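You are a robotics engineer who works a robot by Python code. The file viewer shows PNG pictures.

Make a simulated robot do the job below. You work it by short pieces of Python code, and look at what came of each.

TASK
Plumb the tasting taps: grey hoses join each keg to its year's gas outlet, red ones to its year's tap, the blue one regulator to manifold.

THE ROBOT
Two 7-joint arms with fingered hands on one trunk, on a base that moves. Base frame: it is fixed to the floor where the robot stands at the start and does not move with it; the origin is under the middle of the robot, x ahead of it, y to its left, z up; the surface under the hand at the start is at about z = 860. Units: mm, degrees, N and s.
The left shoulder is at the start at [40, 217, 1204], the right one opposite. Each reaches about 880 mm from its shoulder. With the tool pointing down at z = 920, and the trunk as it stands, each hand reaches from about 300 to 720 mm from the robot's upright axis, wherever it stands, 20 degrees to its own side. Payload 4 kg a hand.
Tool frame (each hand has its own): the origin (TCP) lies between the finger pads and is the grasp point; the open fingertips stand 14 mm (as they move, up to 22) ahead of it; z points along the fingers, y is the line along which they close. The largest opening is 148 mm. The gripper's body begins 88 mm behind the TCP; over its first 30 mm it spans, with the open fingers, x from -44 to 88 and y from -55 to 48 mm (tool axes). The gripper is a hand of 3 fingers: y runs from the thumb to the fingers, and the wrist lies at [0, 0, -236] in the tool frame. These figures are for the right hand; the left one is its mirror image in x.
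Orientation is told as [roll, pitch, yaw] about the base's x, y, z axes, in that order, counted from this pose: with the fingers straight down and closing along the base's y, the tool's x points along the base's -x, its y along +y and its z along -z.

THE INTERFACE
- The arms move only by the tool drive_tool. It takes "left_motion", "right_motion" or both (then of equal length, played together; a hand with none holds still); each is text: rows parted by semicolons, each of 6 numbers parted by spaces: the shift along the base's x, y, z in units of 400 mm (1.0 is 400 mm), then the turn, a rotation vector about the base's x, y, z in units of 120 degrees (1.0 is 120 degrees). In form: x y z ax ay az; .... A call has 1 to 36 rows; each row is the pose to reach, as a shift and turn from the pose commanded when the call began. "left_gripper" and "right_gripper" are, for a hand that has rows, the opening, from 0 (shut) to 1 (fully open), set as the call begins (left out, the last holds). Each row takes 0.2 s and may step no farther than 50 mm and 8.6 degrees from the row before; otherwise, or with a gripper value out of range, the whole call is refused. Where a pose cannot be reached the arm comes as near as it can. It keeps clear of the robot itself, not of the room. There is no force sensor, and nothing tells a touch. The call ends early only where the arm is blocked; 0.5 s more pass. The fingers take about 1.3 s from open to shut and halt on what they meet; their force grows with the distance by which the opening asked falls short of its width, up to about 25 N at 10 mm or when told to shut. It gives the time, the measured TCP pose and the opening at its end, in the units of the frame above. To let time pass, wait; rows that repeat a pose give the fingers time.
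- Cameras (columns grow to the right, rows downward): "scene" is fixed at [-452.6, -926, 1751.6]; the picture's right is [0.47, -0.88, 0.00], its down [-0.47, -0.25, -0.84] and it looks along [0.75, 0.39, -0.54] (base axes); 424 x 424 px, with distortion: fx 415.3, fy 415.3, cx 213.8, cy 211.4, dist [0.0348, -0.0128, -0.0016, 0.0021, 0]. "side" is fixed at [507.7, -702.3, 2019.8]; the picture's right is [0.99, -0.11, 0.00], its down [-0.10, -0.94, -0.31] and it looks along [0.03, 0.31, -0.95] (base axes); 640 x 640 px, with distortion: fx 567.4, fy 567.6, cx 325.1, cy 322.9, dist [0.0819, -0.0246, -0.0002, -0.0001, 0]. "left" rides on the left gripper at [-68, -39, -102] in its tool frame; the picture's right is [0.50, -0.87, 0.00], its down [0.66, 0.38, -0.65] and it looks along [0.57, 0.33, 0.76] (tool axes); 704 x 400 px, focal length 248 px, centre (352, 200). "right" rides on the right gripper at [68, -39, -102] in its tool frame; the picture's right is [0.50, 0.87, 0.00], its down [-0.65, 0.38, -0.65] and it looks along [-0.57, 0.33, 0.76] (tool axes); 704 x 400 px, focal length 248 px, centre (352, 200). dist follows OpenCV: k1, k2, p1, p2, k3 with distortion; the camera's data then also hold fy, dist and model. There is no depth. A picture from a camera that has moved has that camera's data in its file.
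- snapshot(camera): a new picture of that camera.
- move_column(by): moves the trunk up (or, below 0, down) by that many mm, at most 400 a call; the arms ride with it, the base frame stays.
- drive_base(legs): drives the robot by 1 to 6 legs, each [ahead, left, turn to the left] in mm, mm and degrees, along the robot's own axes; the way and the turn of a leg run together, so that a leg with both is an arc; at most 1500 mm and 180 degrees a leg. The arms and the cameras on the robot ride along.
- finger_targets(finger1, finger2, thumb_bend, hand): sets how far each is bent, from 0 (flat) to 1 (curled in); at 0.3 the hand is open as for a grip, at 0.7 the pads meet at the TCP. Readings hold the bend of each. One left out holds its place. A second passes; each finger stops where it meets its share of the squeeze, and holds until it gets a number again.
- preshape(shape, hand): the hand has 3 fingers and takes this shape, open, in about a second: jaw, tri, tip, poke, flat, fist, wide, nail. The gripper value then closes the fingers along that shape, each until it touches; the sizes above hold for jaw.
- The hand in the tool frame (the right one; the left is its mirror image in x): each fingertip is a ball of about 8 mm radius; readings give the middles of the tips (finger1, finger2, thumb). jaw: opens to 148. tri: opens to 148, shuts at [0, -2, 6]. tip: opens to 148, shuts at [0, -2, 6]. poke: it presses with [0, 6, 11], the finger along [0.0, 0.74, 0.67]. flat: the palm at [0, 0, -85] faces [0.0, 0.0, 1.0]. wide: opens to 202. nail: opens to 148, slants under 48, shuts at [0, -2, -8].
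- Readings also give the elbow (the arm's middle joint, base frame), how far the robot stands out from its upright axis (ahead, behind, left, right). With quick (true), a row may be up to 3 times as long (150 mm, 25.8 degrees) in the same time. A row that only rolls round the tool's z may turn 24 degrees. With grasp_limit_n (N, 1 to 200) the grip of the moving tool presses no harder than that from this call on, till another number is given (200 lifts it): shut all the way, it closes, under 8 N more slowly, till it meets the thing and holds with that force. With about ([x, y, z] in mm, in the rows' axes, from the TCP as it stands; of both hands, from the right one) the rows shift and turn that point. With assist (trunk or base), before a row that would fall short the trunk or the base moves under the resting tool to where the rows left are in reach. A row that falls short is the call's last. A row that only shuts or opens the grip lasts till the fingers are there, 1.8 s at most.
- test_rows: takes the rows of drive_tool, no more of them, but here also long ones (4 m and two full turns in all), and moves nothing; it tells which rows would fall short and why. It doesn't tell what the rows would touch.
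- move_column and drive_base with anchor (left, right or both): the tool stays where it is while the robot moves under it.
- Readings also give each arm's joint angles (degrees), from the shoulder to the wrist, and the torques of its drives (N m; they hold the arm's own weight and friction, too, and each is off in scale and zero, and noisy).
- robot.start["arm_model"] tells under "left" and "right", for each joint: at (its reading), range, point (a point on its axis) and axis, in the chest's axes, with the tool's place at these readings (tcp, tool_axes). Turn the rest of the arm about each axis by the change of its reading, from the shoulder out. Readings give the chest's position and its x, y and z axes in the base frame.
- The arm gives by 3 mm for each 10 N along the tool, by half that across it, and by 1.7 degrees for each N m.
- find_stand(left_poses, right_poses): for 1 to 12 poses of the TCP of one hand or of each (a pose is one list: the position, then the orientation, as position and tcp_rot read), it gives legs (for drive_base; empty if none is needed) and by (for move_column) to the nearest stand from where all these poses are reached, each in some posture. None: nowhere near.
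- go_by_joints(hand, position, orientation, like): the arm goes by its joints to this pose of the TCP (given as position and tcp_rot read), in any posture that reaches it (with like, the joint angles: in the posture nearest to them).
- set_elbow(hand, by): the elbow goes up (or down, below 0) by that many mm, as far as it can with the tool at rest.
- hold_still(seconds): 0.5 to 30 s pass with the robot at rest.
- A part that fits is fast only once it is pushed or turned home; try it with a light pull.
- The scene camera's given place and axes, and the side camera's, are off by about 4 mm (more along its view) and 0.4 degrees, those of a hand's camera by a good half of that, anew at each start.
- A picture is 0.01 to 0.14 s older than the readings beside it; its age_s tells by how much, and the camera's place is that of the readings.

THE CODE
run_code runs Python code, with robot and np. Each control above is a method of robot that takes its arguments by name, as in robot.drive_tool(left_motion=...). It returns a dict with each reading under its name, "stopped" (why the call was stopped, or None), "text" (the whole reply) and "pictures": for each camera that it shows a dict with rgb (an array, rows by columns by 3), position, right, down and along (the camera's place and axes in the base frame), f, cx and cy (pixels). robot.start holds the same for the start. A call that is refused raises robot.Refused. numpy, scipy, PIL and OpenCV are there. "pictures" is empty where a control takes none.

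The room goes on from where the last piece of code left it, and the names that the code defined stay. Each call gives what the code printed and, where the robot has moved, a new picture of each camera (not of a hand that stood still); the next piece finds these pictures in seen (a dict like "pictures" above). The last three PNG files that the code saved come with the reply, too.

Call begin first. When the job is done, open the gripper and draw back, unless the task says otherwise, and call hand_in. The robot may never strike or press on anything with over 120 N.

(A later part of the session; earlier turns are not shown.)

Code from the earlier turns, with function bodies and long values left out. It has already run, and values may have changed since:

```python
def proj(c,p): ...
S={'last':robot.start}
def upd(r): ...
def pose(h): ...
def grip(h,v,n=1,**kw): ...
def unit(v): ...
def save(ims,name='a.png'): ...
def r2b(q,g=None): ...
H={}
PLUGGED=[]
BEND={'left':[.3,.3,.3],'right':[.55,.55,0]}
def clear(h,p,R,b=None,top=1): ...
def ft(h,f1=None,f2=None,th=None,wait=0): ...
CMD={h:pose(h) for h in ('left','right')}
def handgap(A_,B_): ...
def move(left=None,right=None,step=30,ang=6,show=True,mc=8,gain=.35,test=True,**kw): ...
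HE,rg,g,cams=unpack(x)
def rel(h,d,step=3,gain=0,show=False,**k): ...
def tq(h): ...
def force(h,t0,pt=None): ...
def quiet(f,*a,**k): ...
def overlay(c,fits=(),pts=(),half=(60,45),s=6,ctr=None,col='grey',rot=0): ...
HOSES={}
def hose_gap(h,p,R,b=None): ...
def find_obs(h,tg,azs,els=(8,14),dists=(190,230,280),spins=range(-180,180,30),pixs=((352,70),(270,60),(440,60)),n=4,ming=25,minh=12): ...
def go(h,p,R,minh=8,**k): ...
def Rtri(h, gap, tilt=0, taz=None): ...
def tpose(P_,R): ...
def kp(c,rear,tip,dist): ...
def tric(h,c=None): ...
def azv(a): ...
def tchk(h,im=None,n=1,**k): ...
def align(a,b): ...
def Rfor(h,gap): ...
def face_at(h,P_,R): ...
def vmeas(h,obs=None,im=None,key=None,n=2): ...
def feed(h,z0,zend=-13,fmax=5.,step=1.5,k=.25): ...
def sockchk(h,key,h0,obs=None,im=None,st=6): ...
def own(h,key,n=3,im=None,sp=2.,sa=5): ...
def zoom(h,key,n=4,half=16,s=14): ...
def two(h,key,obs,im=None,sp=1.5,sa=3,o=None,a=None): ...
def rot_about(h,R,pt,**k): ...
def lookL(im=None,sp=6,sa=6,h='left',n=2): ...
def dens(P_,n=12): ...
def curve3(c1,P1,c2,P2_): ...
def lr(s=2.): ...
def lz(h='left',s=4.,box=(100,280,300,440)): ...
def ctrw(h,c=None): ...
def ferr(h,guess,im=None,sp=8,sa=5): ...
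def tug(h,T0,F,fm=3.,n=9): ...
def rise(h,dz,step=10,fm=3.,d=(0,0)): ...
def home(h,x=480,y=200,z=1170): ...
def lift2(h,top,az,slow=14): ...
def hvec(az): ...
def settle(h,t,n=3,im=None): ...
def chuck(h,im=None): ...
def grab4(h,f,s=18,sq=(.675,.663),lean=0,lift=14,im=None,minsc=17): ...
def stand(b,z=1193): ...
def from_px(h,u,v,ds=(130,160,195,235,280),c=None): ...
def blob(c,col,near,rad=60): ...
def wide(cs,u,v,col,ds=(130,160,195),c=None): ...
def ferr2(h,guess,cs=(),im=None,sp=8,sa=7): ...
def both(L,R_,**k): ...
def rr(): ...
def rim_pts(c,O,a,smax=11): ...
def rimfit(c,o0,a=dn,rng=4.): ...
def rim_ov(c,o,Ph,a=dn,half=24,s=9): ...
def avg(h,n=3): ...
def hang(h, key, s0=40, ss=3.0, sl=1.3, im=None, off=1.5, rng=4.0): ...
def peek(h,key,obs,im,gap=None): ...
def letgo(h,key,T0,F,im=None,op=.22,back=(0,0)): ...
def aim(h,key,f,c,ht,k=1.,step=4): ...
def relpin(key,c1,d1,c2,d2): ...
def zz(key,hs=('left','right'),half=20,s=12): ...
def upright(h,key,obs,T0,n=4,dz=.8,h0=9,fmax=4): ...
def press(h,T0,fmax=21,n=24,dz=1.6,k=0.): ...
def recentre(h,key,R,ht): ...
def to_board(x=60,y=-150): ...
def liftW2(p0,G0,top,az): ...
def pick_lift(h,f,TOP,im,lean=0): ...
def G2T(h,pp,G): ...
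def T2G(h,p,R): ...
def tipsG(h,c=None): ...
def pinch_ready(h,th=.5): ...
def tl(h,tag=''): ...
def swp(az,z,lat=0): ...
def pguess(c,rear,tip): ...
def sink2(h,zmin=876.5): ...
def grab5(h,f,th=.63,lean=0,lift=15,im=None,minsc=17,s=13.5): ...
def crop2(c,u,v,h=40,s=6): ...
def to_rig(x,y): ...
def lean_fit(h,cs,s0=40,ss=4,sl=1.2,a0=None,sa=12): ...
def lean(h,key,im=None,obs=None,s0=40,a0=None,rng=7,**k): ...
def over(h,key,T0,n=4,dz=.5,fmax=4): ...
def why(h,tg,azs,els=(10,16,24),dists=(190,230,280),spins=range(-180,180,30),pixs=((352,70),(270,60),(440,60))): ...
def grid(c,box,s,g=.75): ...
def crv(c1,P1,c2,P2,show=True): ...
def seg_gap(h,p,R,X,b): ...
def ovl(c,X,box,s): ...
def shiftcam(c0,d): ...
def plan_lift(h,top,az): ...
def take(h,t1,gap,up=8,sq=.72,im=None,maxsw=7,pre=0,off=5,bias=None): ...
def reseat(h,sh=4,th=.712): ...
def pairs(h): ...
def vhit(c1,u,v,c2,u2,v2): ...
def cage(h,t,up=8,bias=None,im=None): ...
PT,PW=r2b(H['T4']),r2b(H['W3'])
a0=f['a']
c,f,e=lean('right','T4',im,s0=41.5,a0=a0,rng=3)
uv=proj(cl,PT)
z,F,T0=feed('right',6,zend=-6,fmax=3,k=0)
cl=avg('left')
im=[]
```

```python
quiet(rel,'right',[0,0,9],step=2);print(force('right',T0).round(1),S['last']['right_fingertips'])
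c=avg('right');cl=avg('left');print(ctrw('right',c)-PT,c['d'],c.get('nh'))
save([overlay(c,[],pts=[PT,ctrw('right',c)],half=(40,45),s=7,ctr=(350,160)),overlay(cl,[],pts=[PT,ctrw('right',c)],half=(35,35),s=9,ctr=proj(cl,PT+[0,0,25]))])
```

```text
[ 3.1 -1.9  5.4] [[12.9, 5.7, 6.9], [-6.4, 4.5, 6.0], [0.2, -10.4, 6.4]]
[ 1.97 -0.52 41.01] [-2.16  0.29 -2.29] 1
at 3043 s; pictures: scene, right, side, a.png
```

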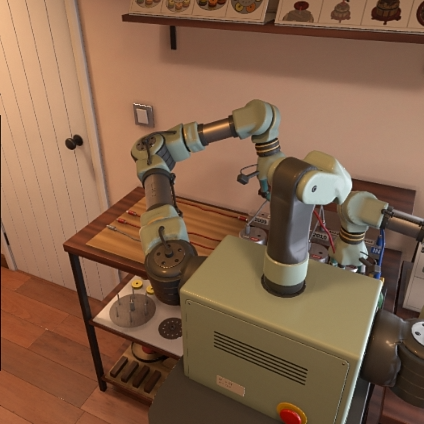

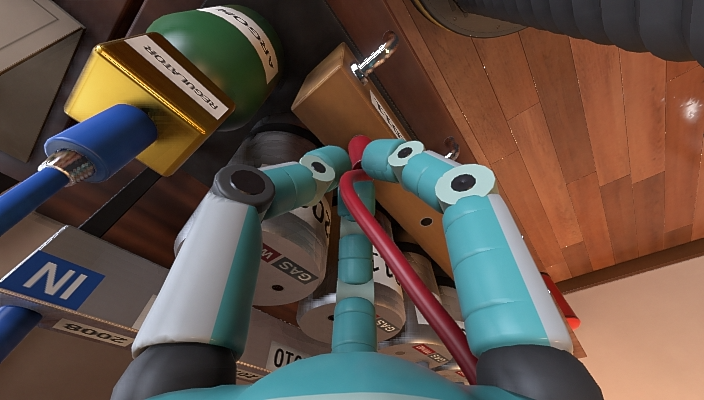

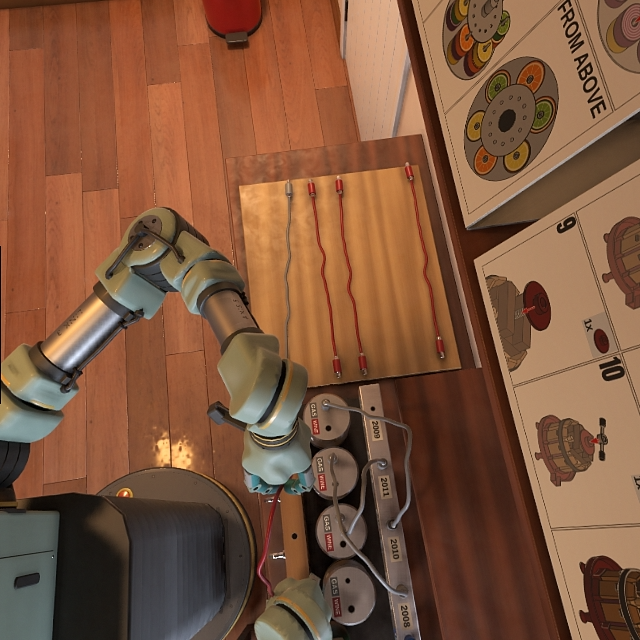

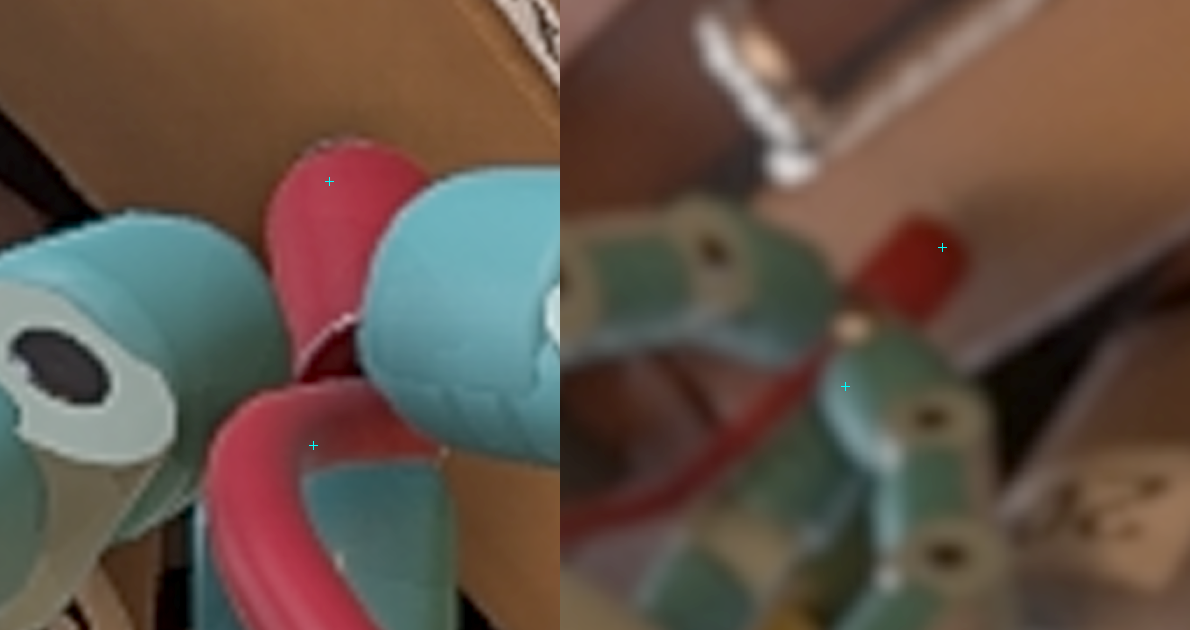

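```python
log=[]
for i in range(6):
    quiet(rel,'right',[0,0,1.5]);F=force('right',T0);log.append(F.round(1).tolist())
print(log,S['last']['right_fingertips'])
c=avg('right');cl=avg('left');print(ctrw('right',c)-PT,c['d'],c.get('nh'))
save([overlay(c,[],pts=[PT,ctrw('right',c)],half=(40,45),s=7,ctr=(350,160)),overlay(cl,[],pts=[PT,ctrw('right',c)],half=(35,35),s=9,ctr=proj(cl,PT+[0,0,25]))])
```

```text
[[0.7, -1.7, 2.3], [0.6, -0.5, -0.5], [0.4, -0.2, -1.5], [0.3, -0.2, -1.5], [0.9, 0.2, -2.2], [0.3, -0.0, -3.1]] [[10.7, 6.0, 7.9], [-9.0, 3.3, 6.7], [0.2, -10.4, 6.4]]
[ 0.86  1.02 46.42] [-1.75  0.33 -1.5 ] 1
at 3046 s; pictures: scene, right, side, a.png
```

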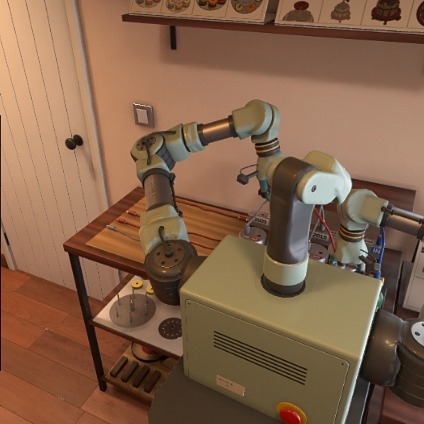

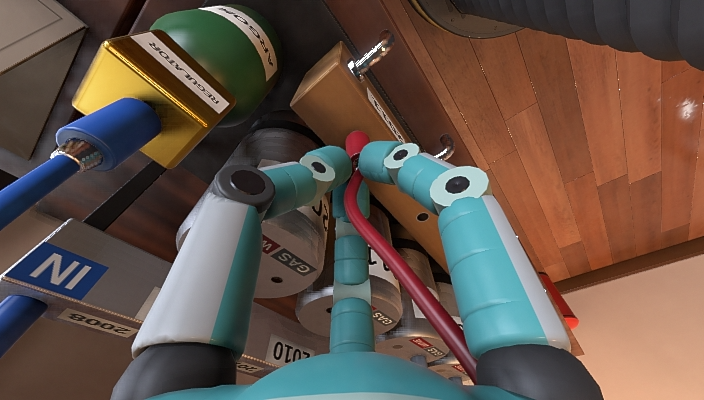

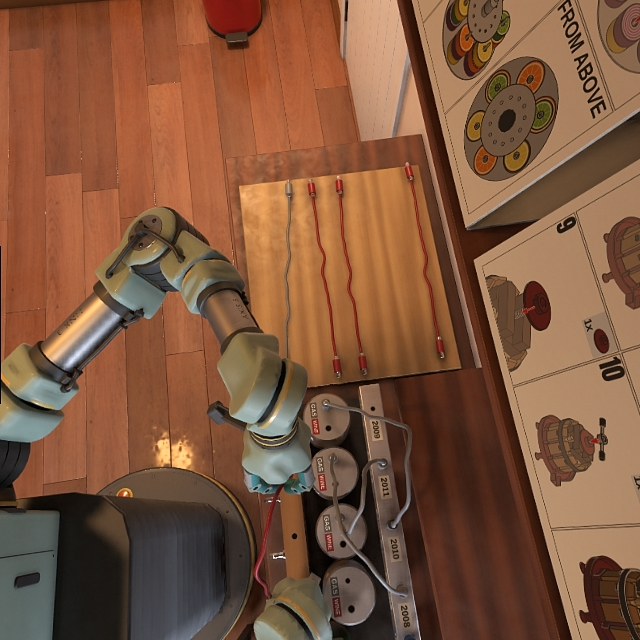

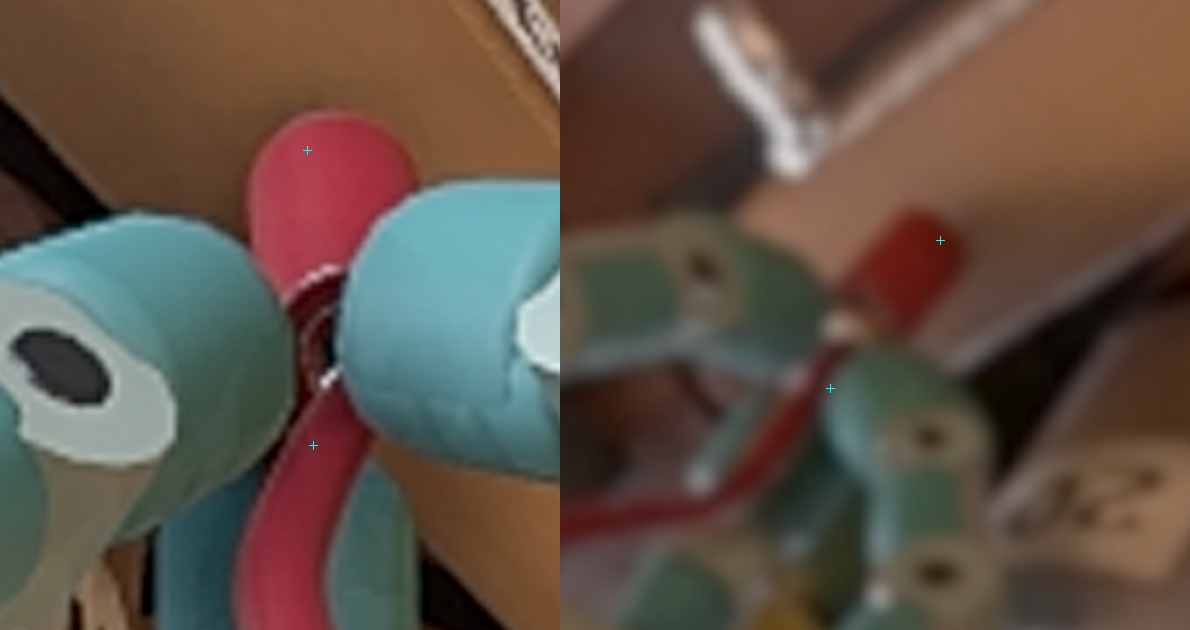

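```python
quiet(rel,'right',[0,0,-2]);ft('right',.61,.61,.605);BEND['right']=[.61]*3;T0=tq('right')
im=[];c,f=sockchk('right','T4',6,None,im,st=10);print(f['o']-PT,f['o']-f['a']*33.7-PT,c['d'],c.get('nh'));save(im)
```

```text
T4 gap 6.0 a [ 0.04 -0.01 -1.  ] sc 37 grip centre [ 0.8 -2.6 46.1] [[21, 11, 6], [-21, 12, 6], [0, -26, 6]]
[-0.65  0.35  6.  ] [-2.1   0.74 39.66] [-2.37 -1.29 -0.61] 3
at 3048 s; pictures: scene, right, side, a.png
```

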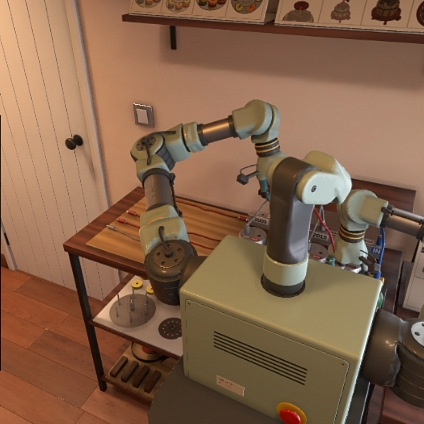

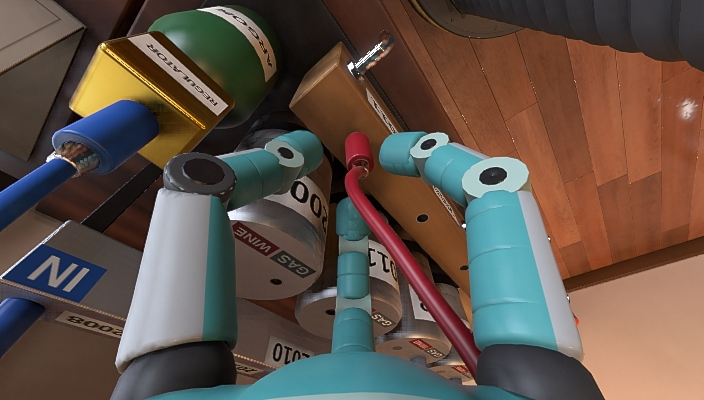

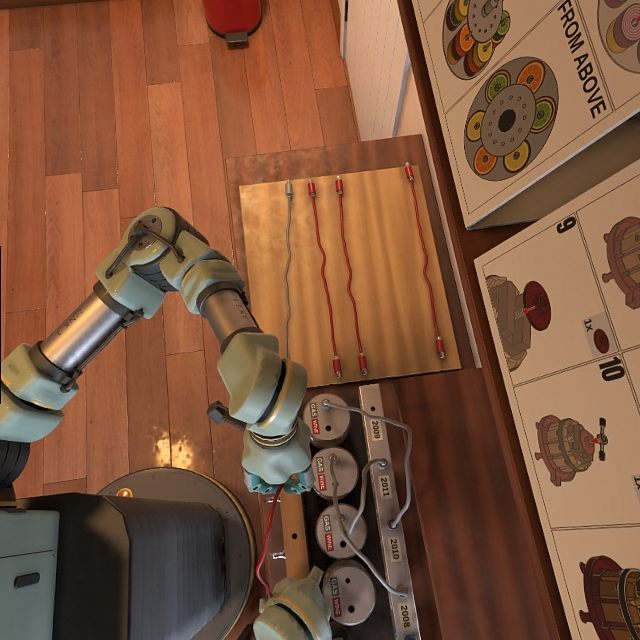

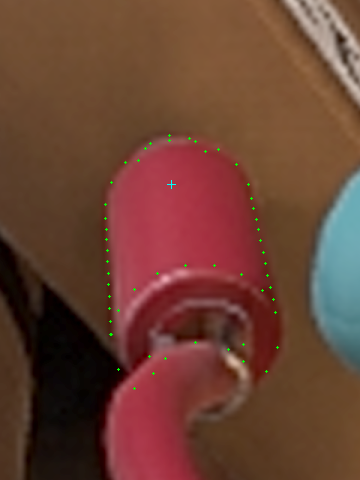

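```python
def onferr(h,key,f,c,dh=34.8):
    Ph=r2b(H[key]);tgt=f['o']-f['a']*dh;tgt[:2]=(tgt[:2]*2+Ph[:2])/3;d=tgt-ctrw(h,c);quiet(rel,h,d,step=2);print('  onferr',d.round(1))
    T0=tq(h);ft(h,.66,.66,.655);ft(h,.70,.70,.695);BEND[h]=[.68]*3;print('  ',S['last'][h+'_fingertips'],force(h,T0).round(1));return T0
T0=onferr('right','T4',f,c);im=[];peek('right','T4',None,im)
F=press('right',T0,fmax=23);peek('right','T4',None,im);save(im)
```

```text
onferr [-1.7  1.9 -5.4]
   [[9.1, 5.9, 6.5], [-10.5, 4.7, 6.5], [0.4, -11.1, 7.3]] [0.2 0.7 0.3]
  ctr [-1.   3.7 40.5] [[9, 6, 6], [-10, 5, 6], [0, -11, 7]]
  press [2.0, 3.3, 6.4, 9.2, 13.3, 10.8, 8.6, 15.1, 17.3, 21.8, 20.3, 25.3] lat [3.1 2.7]
no holes
  ctr [ 3.4  4.2 35.5] [[11, 4, 6], [-5, 4, 6], [0, -11, 6]]
at 3058 s; pictures: scene, right, side, a.png
```

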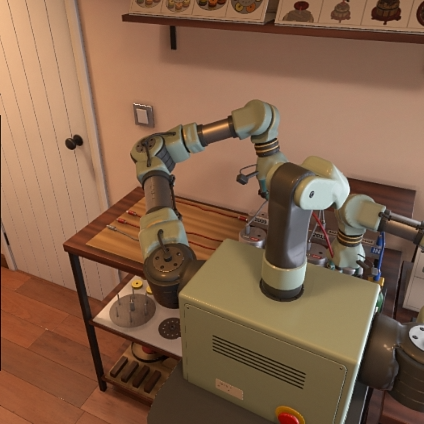

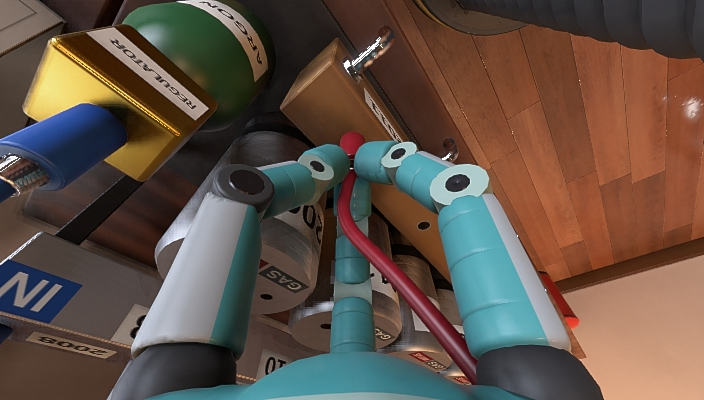

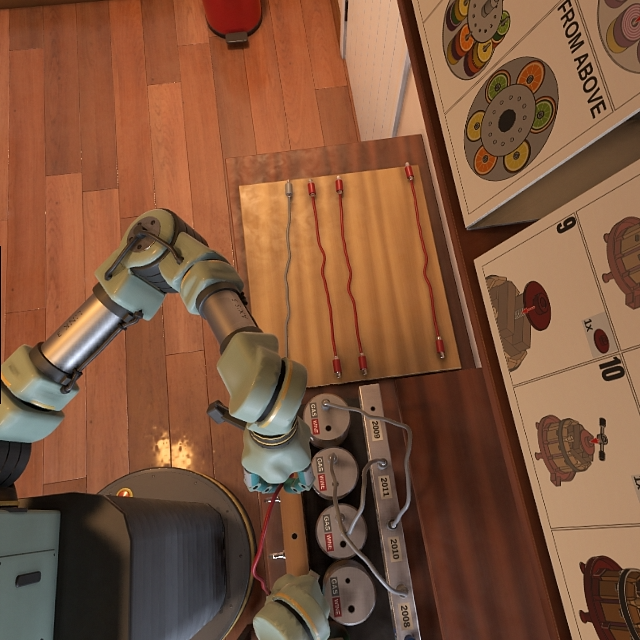

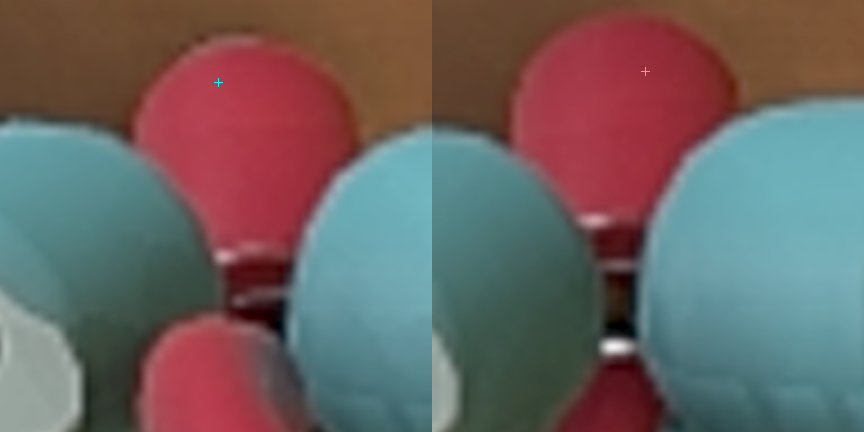

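```python
im=[];c,f=letgo('right','T4',T0,F,im,op=.2);cl=avg('left');im.append(overlay(cl,[f],pts=[PT],half=(25,25),s=9,ctr=proj(cl,PT+[0,0,15]),col='red'));save(im)
```

```text
pull [6.8, 4.1, 0.5, -0.8, -3.7]
   T4 gap -0.9 x [-0.24  0.16 -0.88  2.52  0.81] sc 39.2 holes 3 [-2.55 -1.4  -0.59]
at 3066 s; pictures: scene, right, side, a.png
```

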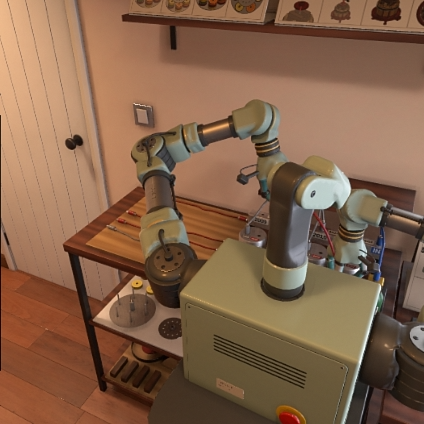

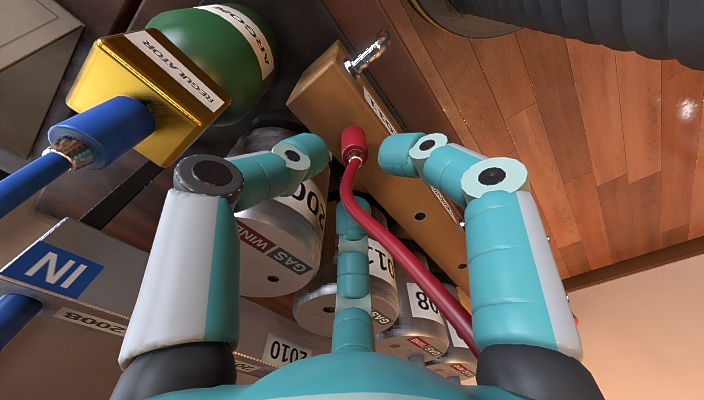

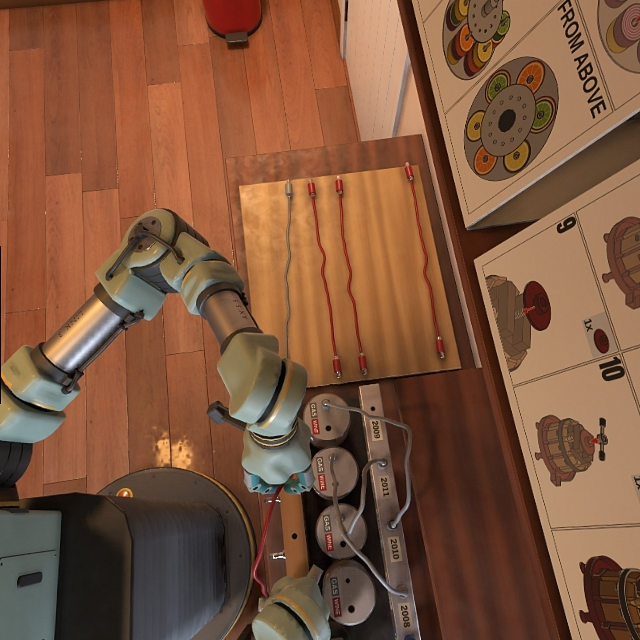

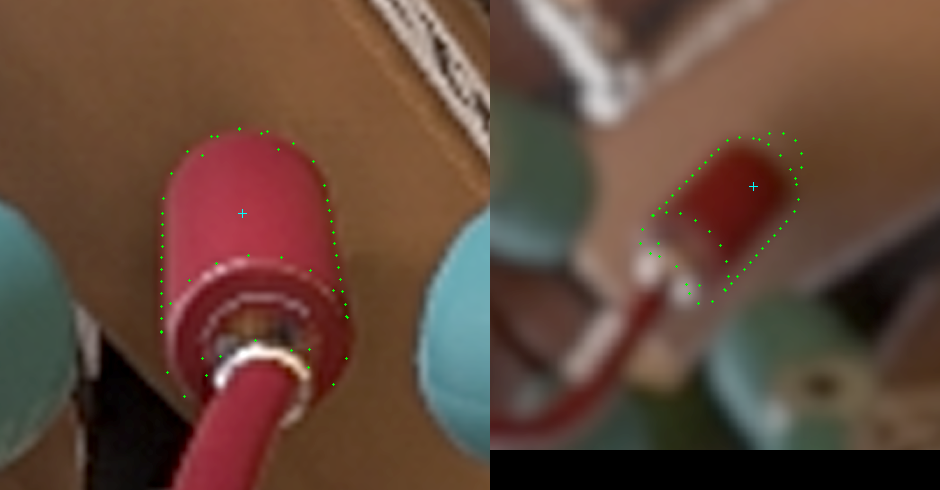

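```python
PLUGGED.append('T4')
quiet(rel,'right',[0,0,22],step=8);grip('right',.36);BEND['right']=[.56]*3
move(right=(CMD['right'][0]+hvec(-95)*50+[0,0,45],None),step=8,show=False,mc=3)
move(right=(CMD['right'][0]+[-20,-40,50],None),step=12,show=False,mc=3);rr();print(pairs('left'))
for g,ti,taz in ((-140,0,180),(-140,12,180),(-140,12,150),(-140,20,170),(-130,15,140),(-130,25,170)):
    print(g,ti,taz,[(round(seg_gap('left',*tpose(PW+[0,0,ht],Rtri('left',g,ti,taz)),HOSES[k],.69)),k) for ht in (33,60) for k in 'BC'],clear('left',*tpose(PW+[0,0,33],Rtri('left',g,ti,taz))))
```

```text
left [ 451. -653. 1175.] r [10.3 10.   5.8] [106, 43, -78, 106, 153, -110, 9]
  right [ 426. -918. 1107.] r [34.3 35.1 34.2] [105, 34, -84, 115, 148, -120, 10]
[18.1, 13.4, 14.1]
-140 0 180 [(-17, 'B'), (-16, 'C'), (-19, 'B'), (-13, 'C')] (15.6, 'plugG3', 'f3_2')
-140 12 180 [(-13, 'B'), (-15, 'C'), (-11, 'B'), (-14, 'C')] (15.5, 'plugG3', 'f3_2')
-140 12 150 [(-14, 'B'), (-15, 'C'), (-14, 'B'), (-13, 'C')] (14.4, 'plugG3', 'f3_2')
-140 20 170 [(-12, 'B'), (-3, 'C'), (-9, 'B'), (-7, 'C')] (14.8, 'plugG3', 'f3_2')
-130 15 140 [(-16, 'B'), (-17, 'C'), (-17, 'B'), (-14, 'C')] (9.4, 'plugG3', 'f3_2')
-130 25 170 [(-7, 'B'), (5, 'C'), (-8, 'B'), (-1, 'C')] (10.9, 'plugG3', 'f3_2')
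at 3072 s; pictures: scene, right, side
```

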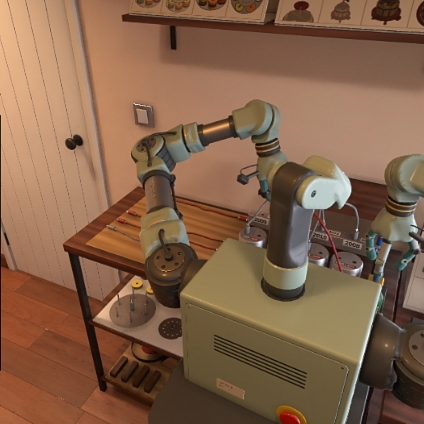

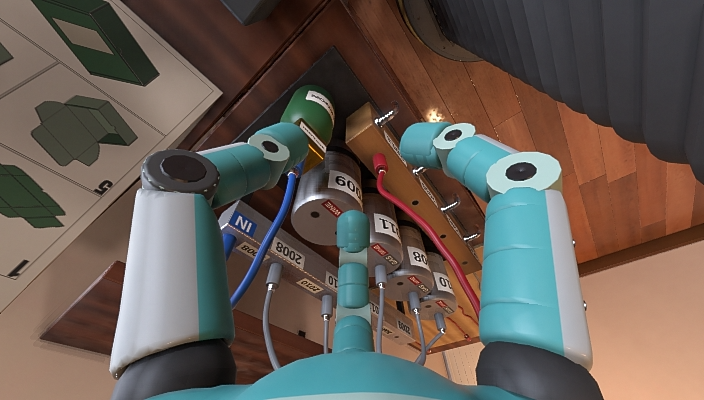

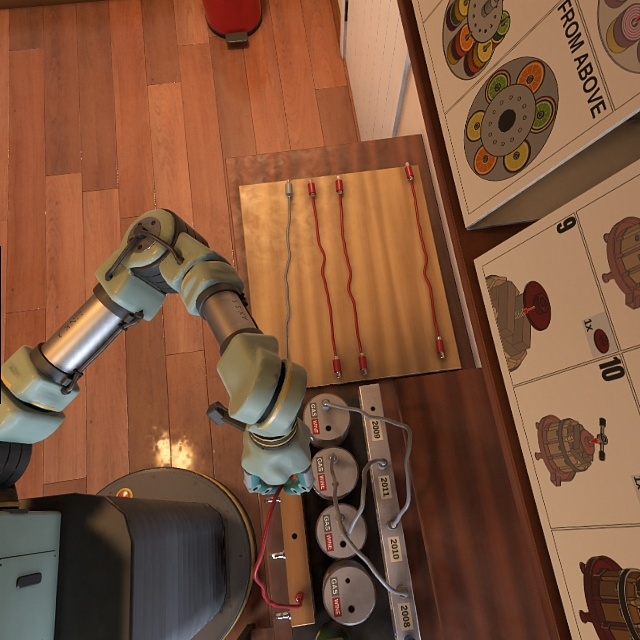

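```python
RW=Rtri('left',-140,14,170)
go('right',[425,-990,1110],None,step=15)
move(left=tpose([440,-735,1130],Rtri('left',-120,18,130)),step=8,ang=3,show=False)
move(left=tpose(PW+hvec(215)*60+[0,0,80],RW),step=8,ang=3,show=False);print(pairs('left'))
Lnow=CMD['left'];CMD['left']=tpose(PW+[-8,-8,50],RW);HS=HOSES;res=find_obs('right',PW+[0,0,12],azs=(45,60,75,90),els=(14,20),dists=(160,190,230));CMD['left']=Lnow
```

```text
[18.1, 13.4, 14.1]
(75, 14, 230, -180, (440, 60)) [ 542.27 -864.66 1097.44] [ 54.  44. -43. 119.  91. -66. -33.] hose 26
(60, 20, 230, 150, (270, 60)) [ 424.36 -813.78 1082.79] [ 56.  37. -43. 137.  98. -92. -51.] hose 53
(75, 20, 230, 150, (270, 60)) [ 443.84 -838.96 1082.79] [ 53.  37. -34. 123. 118. -96. -79.] hose 25
(75, 14, 230, 150, (270, 60)) [ 442.29 -844.74 1071.38] [ 46.  39. -31. 124. 115. -88. -88.] hose 16
at 3079 s; pictures: scene, right, left, side
```

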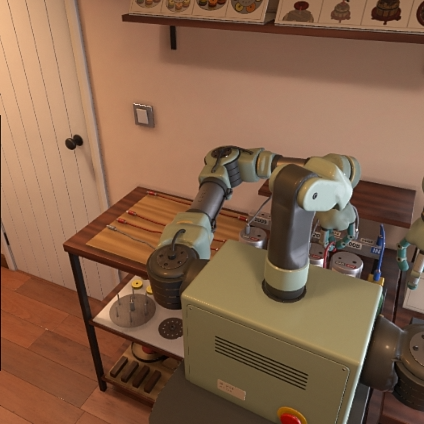

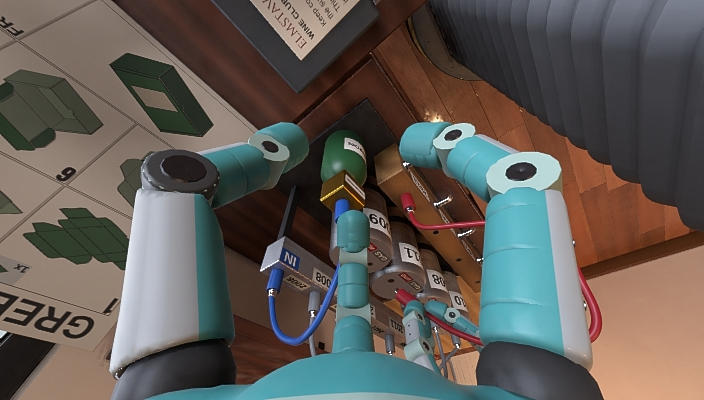

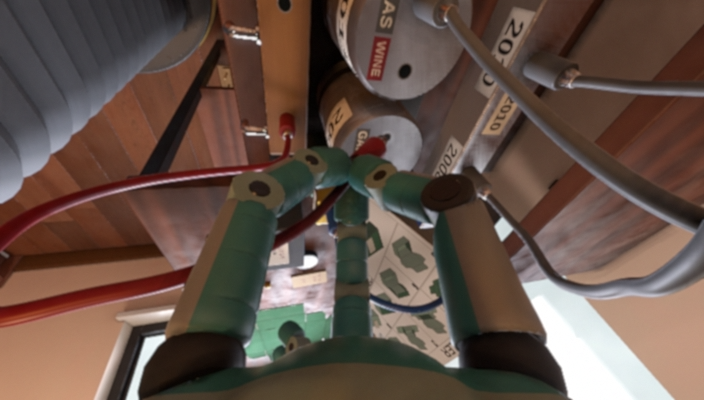

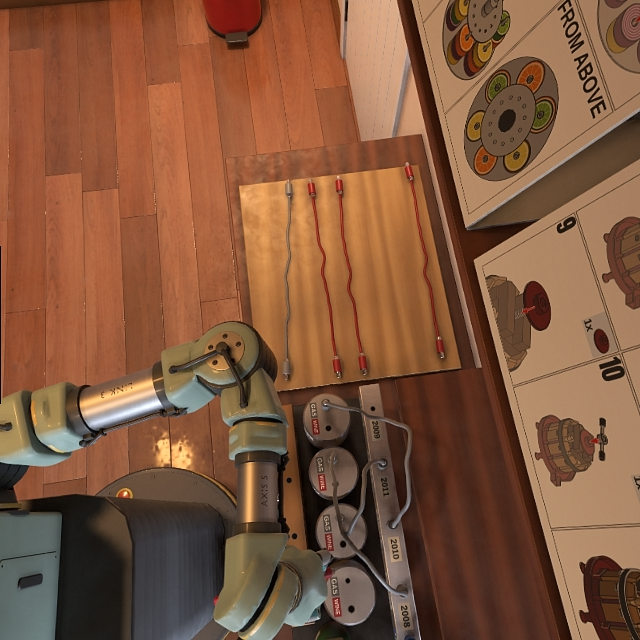

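```python
HOSES['R3']=dens([(450,-830,976),(440,-828,1010),(380,-820,1050),(300,-810,1100),(290,-820,1160),(380,-830,1170),(460,-800,1115)],4)
Lnow=CMD['left'];CMD['left']=tpose(PW+[-8,-8,50],RW);res=find_obs('right',PW+[0,0,12],azs=(55,65,75,85),els=(14,20,26),dists=(250,290),minh=25,n=6);CMD['left']=Lnow
print(CMD['right'][0])
```

```text
(85, 20, 250, -150, (352, 70)) [ 544.96 -864.78 1109.11] [ 67.  37. -47.  88. 140. -91. -47.] hose 26
(85, 14, 250, -180, (352, 70)) [ 518.16 -869.63 1103.2 ] [ 55.  39. -35. 102. 129. -86. -71.] hose 26
(75, 20, 250, 120, (352, 70)) [ 454.96 -854.3  1089.44] [ 41.  43. -30. 136.  91. -76. -96.] hose 27
(75, 26, 250, 120, (270, 60)) [ 434.1  -862.7  1072.31] [  51.   37.  -32.  133.  112. -107.  -93.] hose 29
(85, 26, 250, 120, (270, 60)) [ 454.71 -877.64 1072.31] [  50.   35.  -27.  122.  123. -112. -108.] hose 26
(55, 26, 290, -180, (352, 70)) [ 451.86 -861.3  1143.41] [ 73.  47. -51. 137. 100. -87.  -3.] hose 26
[ 424.79 -989.72 1109.79]
at 3079 s; pictures: none, as the robot has not moved
```

```python
T=(np.array([430,-935,1060.]),CMD['right'][1]);print(clear('right',*T),hose_gap('right',*T),handgap(tpose(PW+[-8,-8,50],RW),T))
go('right',T[0],None,step=12)
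move(left=tpose(PW+hvec(215)*30+[0,0,70],RW),step=4,show=False);upd(robot.hold_still(seconds=.5));print(pairs('left'))
cl=avg('left');co=avg('right');m=ctrw('left',cl);print(m-PW,cl.get('nh'),co.get('nh'),cl['d'],co.get('d'))
save([overlay(cl,pts=[PW],half=(35,35),s=8,ctr=(380,125)),overlay(co,pts=[PW,m],half=(35,35),s=8,ctr=proj(co,PW+[0,0,25]))])
```

```text
(36.3, 'plugREG', 'f2_2') 32.1323397238015 67.73301123032016
[18.1, 13.4, 14.1]
[-27.15 -17.86  67.05] 2 3 [-2.55 -0.44 -1.15] [-2.13 -2.01 -0.51]
at 3084 s; pictures: scene, right, left, side, a.png
```

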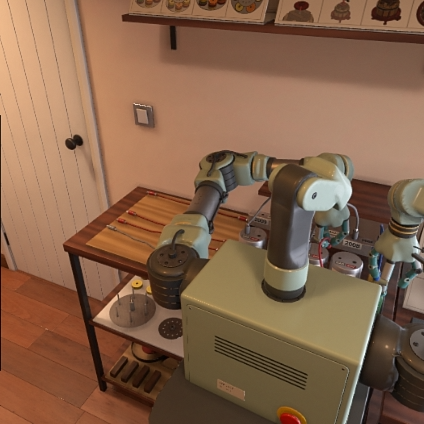

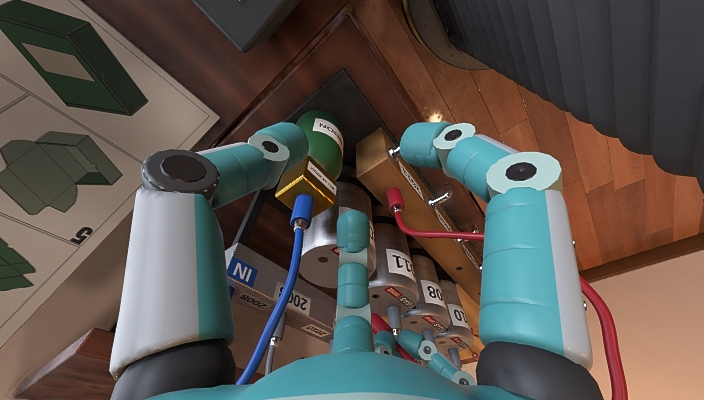

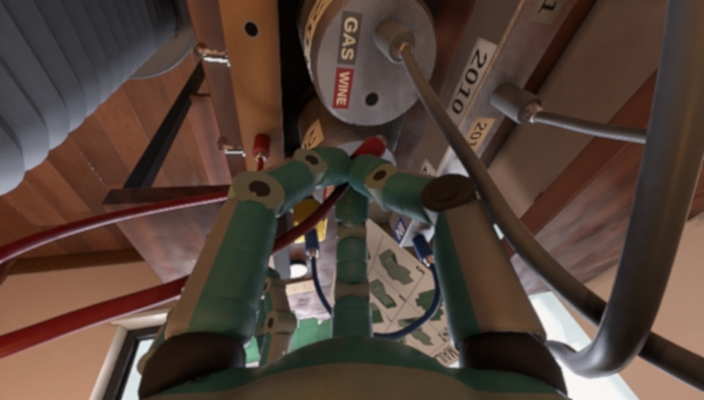

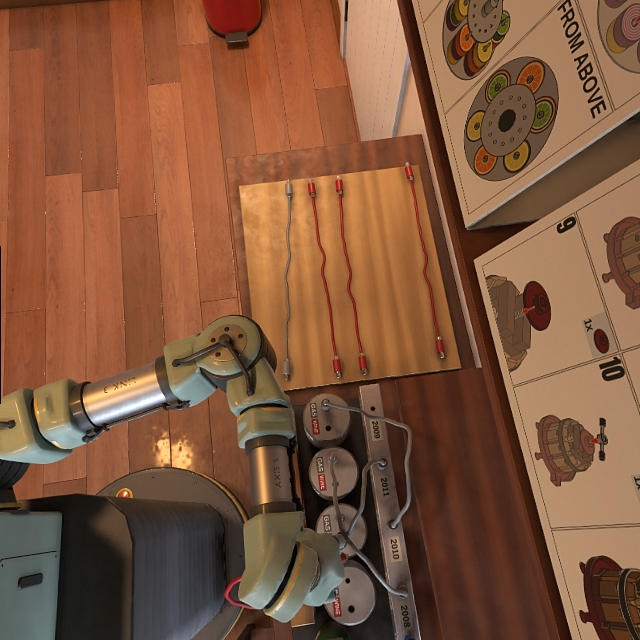

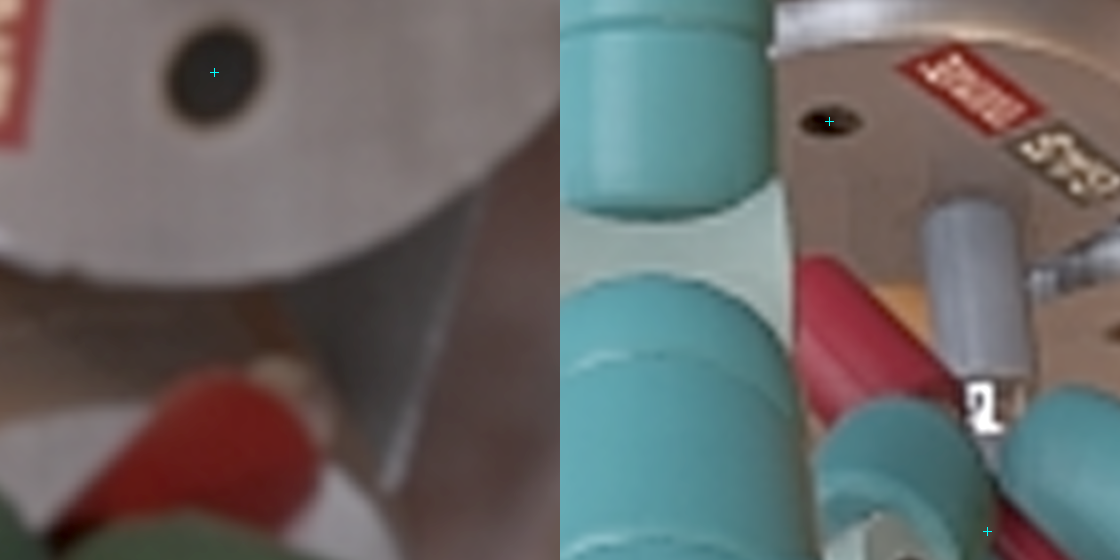

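```python
def look(h,tg,pix,**k):
    p,R=CMD[h];t,Rct=HE[h];cp_=p+R@t;Rc=R@Rct;r=Rc@unit([(pix[0]-352)/247.5,(pix[1]-200)/247.5,1]);Q=align(r,unit(tg-cp_));R2=Q@R
    return go(h,cp_-R2@t,R2,step=10,ang=4,**k)
look('right',PW+[0,0,20],(420,265))
cl=avg('left');co=avg('right');m=ctrw('left',cl);print(m-PW,cl.get('nh'),co.get('nh'),clear('right',*CMD['right']),hose_gap('right',*CMD['right']))
def hz(c,key,half=30,s=9,dv=(0,0)):
    uv=proj(c,r2b(H[key]));u,v=np.round(uv+dv).astype(int);x=grid(c,(max(0,v-half),v+half,u-half,u+half),s,g=.7);print('  hole px',uv.round(1));return x
save([hz(cl,'W3',dv=(0,20)),hz(co,'W3',dv=(0,15))])
```

```text
[-27.37 -18.1   67.05] 2 2 (33.0, 'plugREG', 'f2_2') 10.787759098536828
  hole px [371.6  98.3]
  hole px [417.6 251. ]
at 3086 s; pictures: scene, right, side, a.png
```

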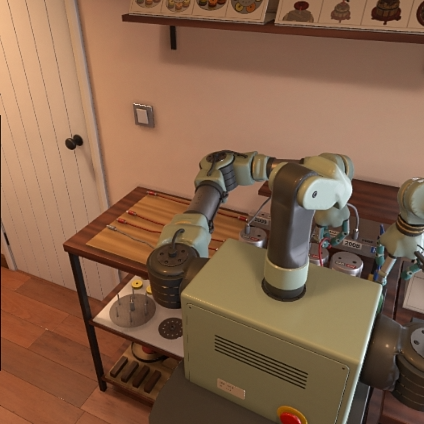

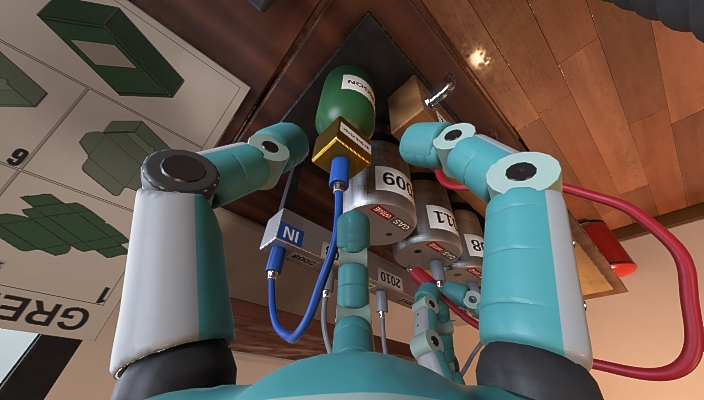

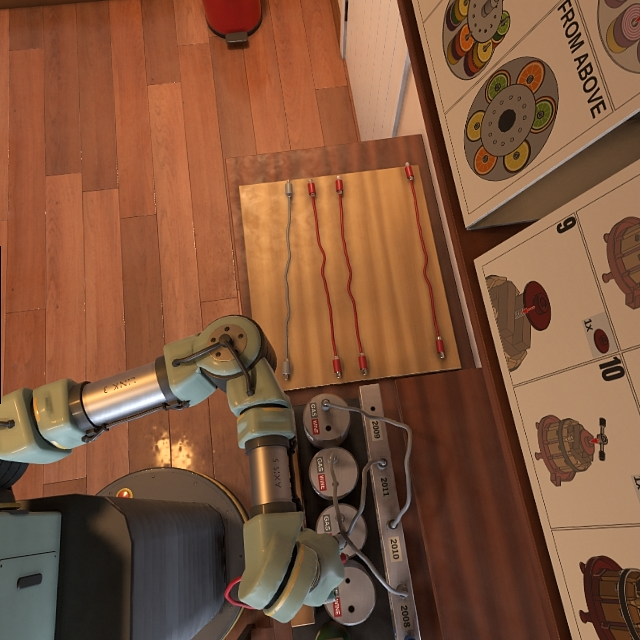

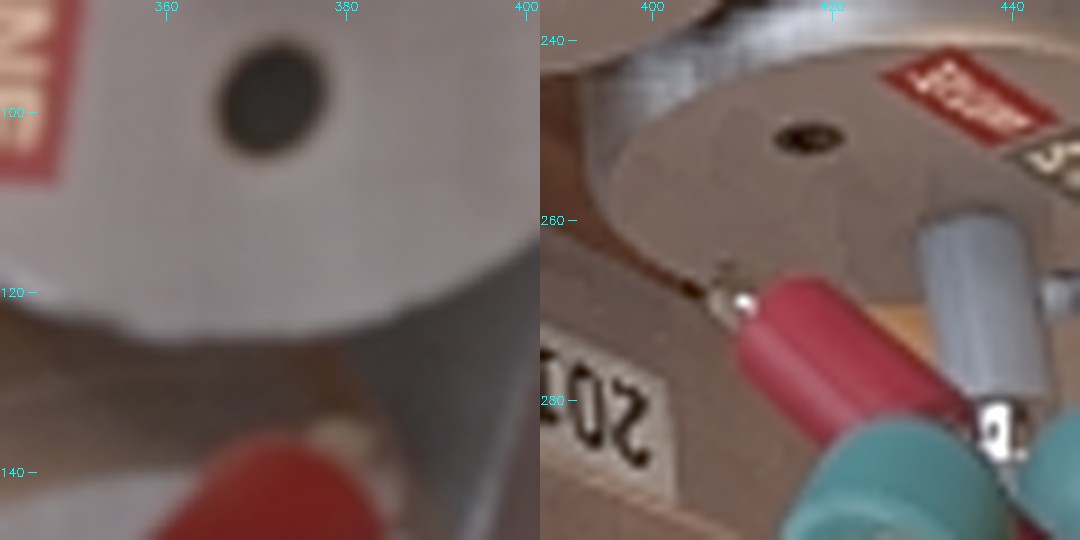

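```python
b=relpin('W3',cl,np.array([8.4,42.2]),co,np.array([-7.9,17.3]));print(unit(b+PW-m),np.linalg.norm(b+PW-m))
quiet(rel,'left',[-b[0],-b[1],11-b[2]],step=3);upd(robot.hold_still(seconds=1));print(pairs('left'))
cl=avg('left');co=avg('right');m=ctrw('left',cl);save([hz(cl,'W3',half=24,s=11,dv=(0,6)),hz(co,'W3',half=18,s=15,dv=(0,6))])
```

```text
ball [  2.7 -17.5  27.9] [0.3 0.3]
[ 0.61  0.01 -0.79] 49.34816244250328
[18.1, 13.4, 14.1]
  hole px [373.9 133.7]
  hole px [417.6 251. ]
at 3089 s; pictures: scene, left, side, a.png
```

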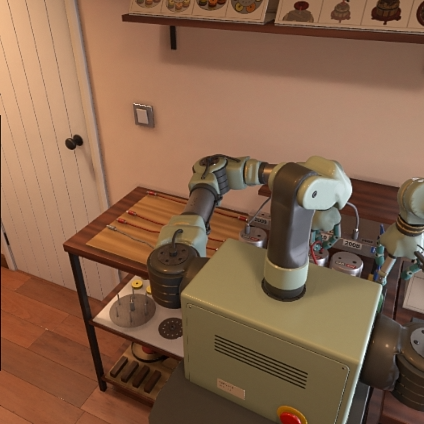

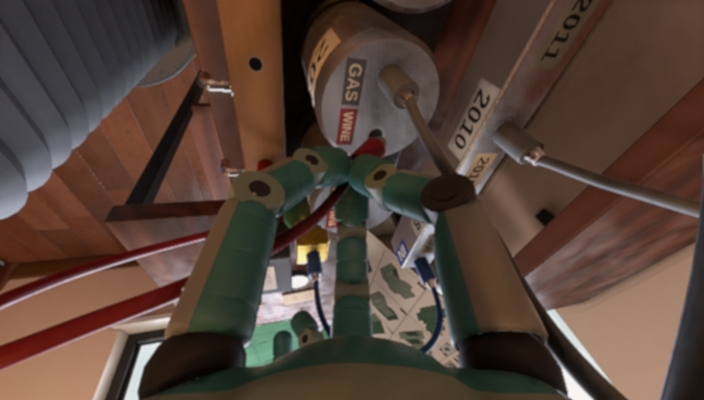

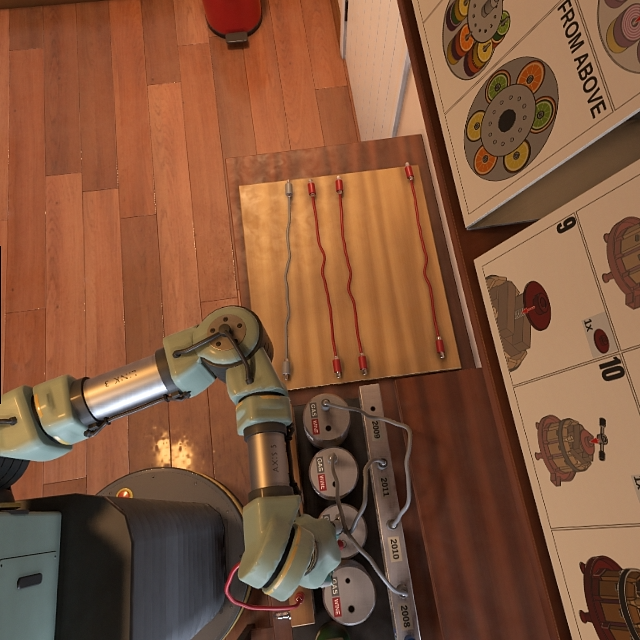

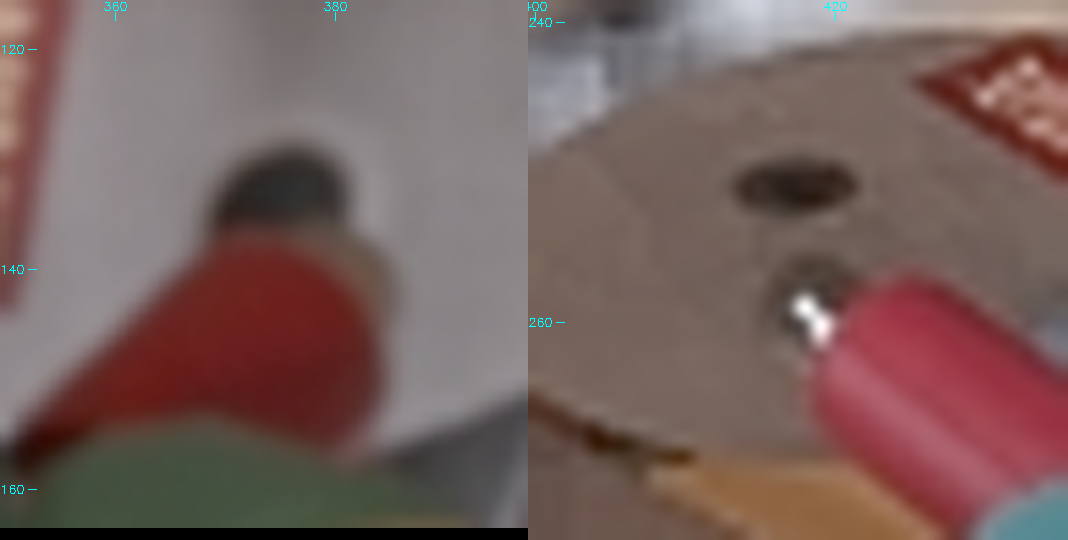

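```python
b=relpin('W3',cl,np.array([4.5,6.7]),co,np.array([1.4,8.2]))
quiet(rel,'left',[-b[0],-b[1],0]);z,F,T0=feed('left',b[2]-4.3,zend=-5,fmax=2.5,k=0);print(pairs('left'))
cl=avg('left');co=avg('right');save([hz(cl,'W3',half=24,s=11,dv=(0,6)),hz(co,'W3',half=18,s=15,dv=(0,6))])
```

```text
ball [ 0.1  0.9 10.6] [0.1 0.1]
[(np.float64(4.8), [-0.2, 0.0, 0.5]), (np.float64(3.3), [-0.4, 0.1, 0.6]), (np.float64(1.8), [-0.3, -0.1, 0.3]), (np.float64(0.3), [-0.1, -0.1, 0.4]), (np.float64(-1.2), [-0.4, 0.3, 0.8]), (np.float64(-2.7), [-0.5, 0.3, 0.9]), (np.float64(-4.2), [-0.4, 0.3, 0.8]), (np.float64(-5.0), [-0.6, 0.2, 1.1])]
[18.1, 13.4, 14.1]
  hole px [378.8 139.1]
  hole px [417.8 251. ]
at 3093 s; pictures: scene, left, side, a.png
```

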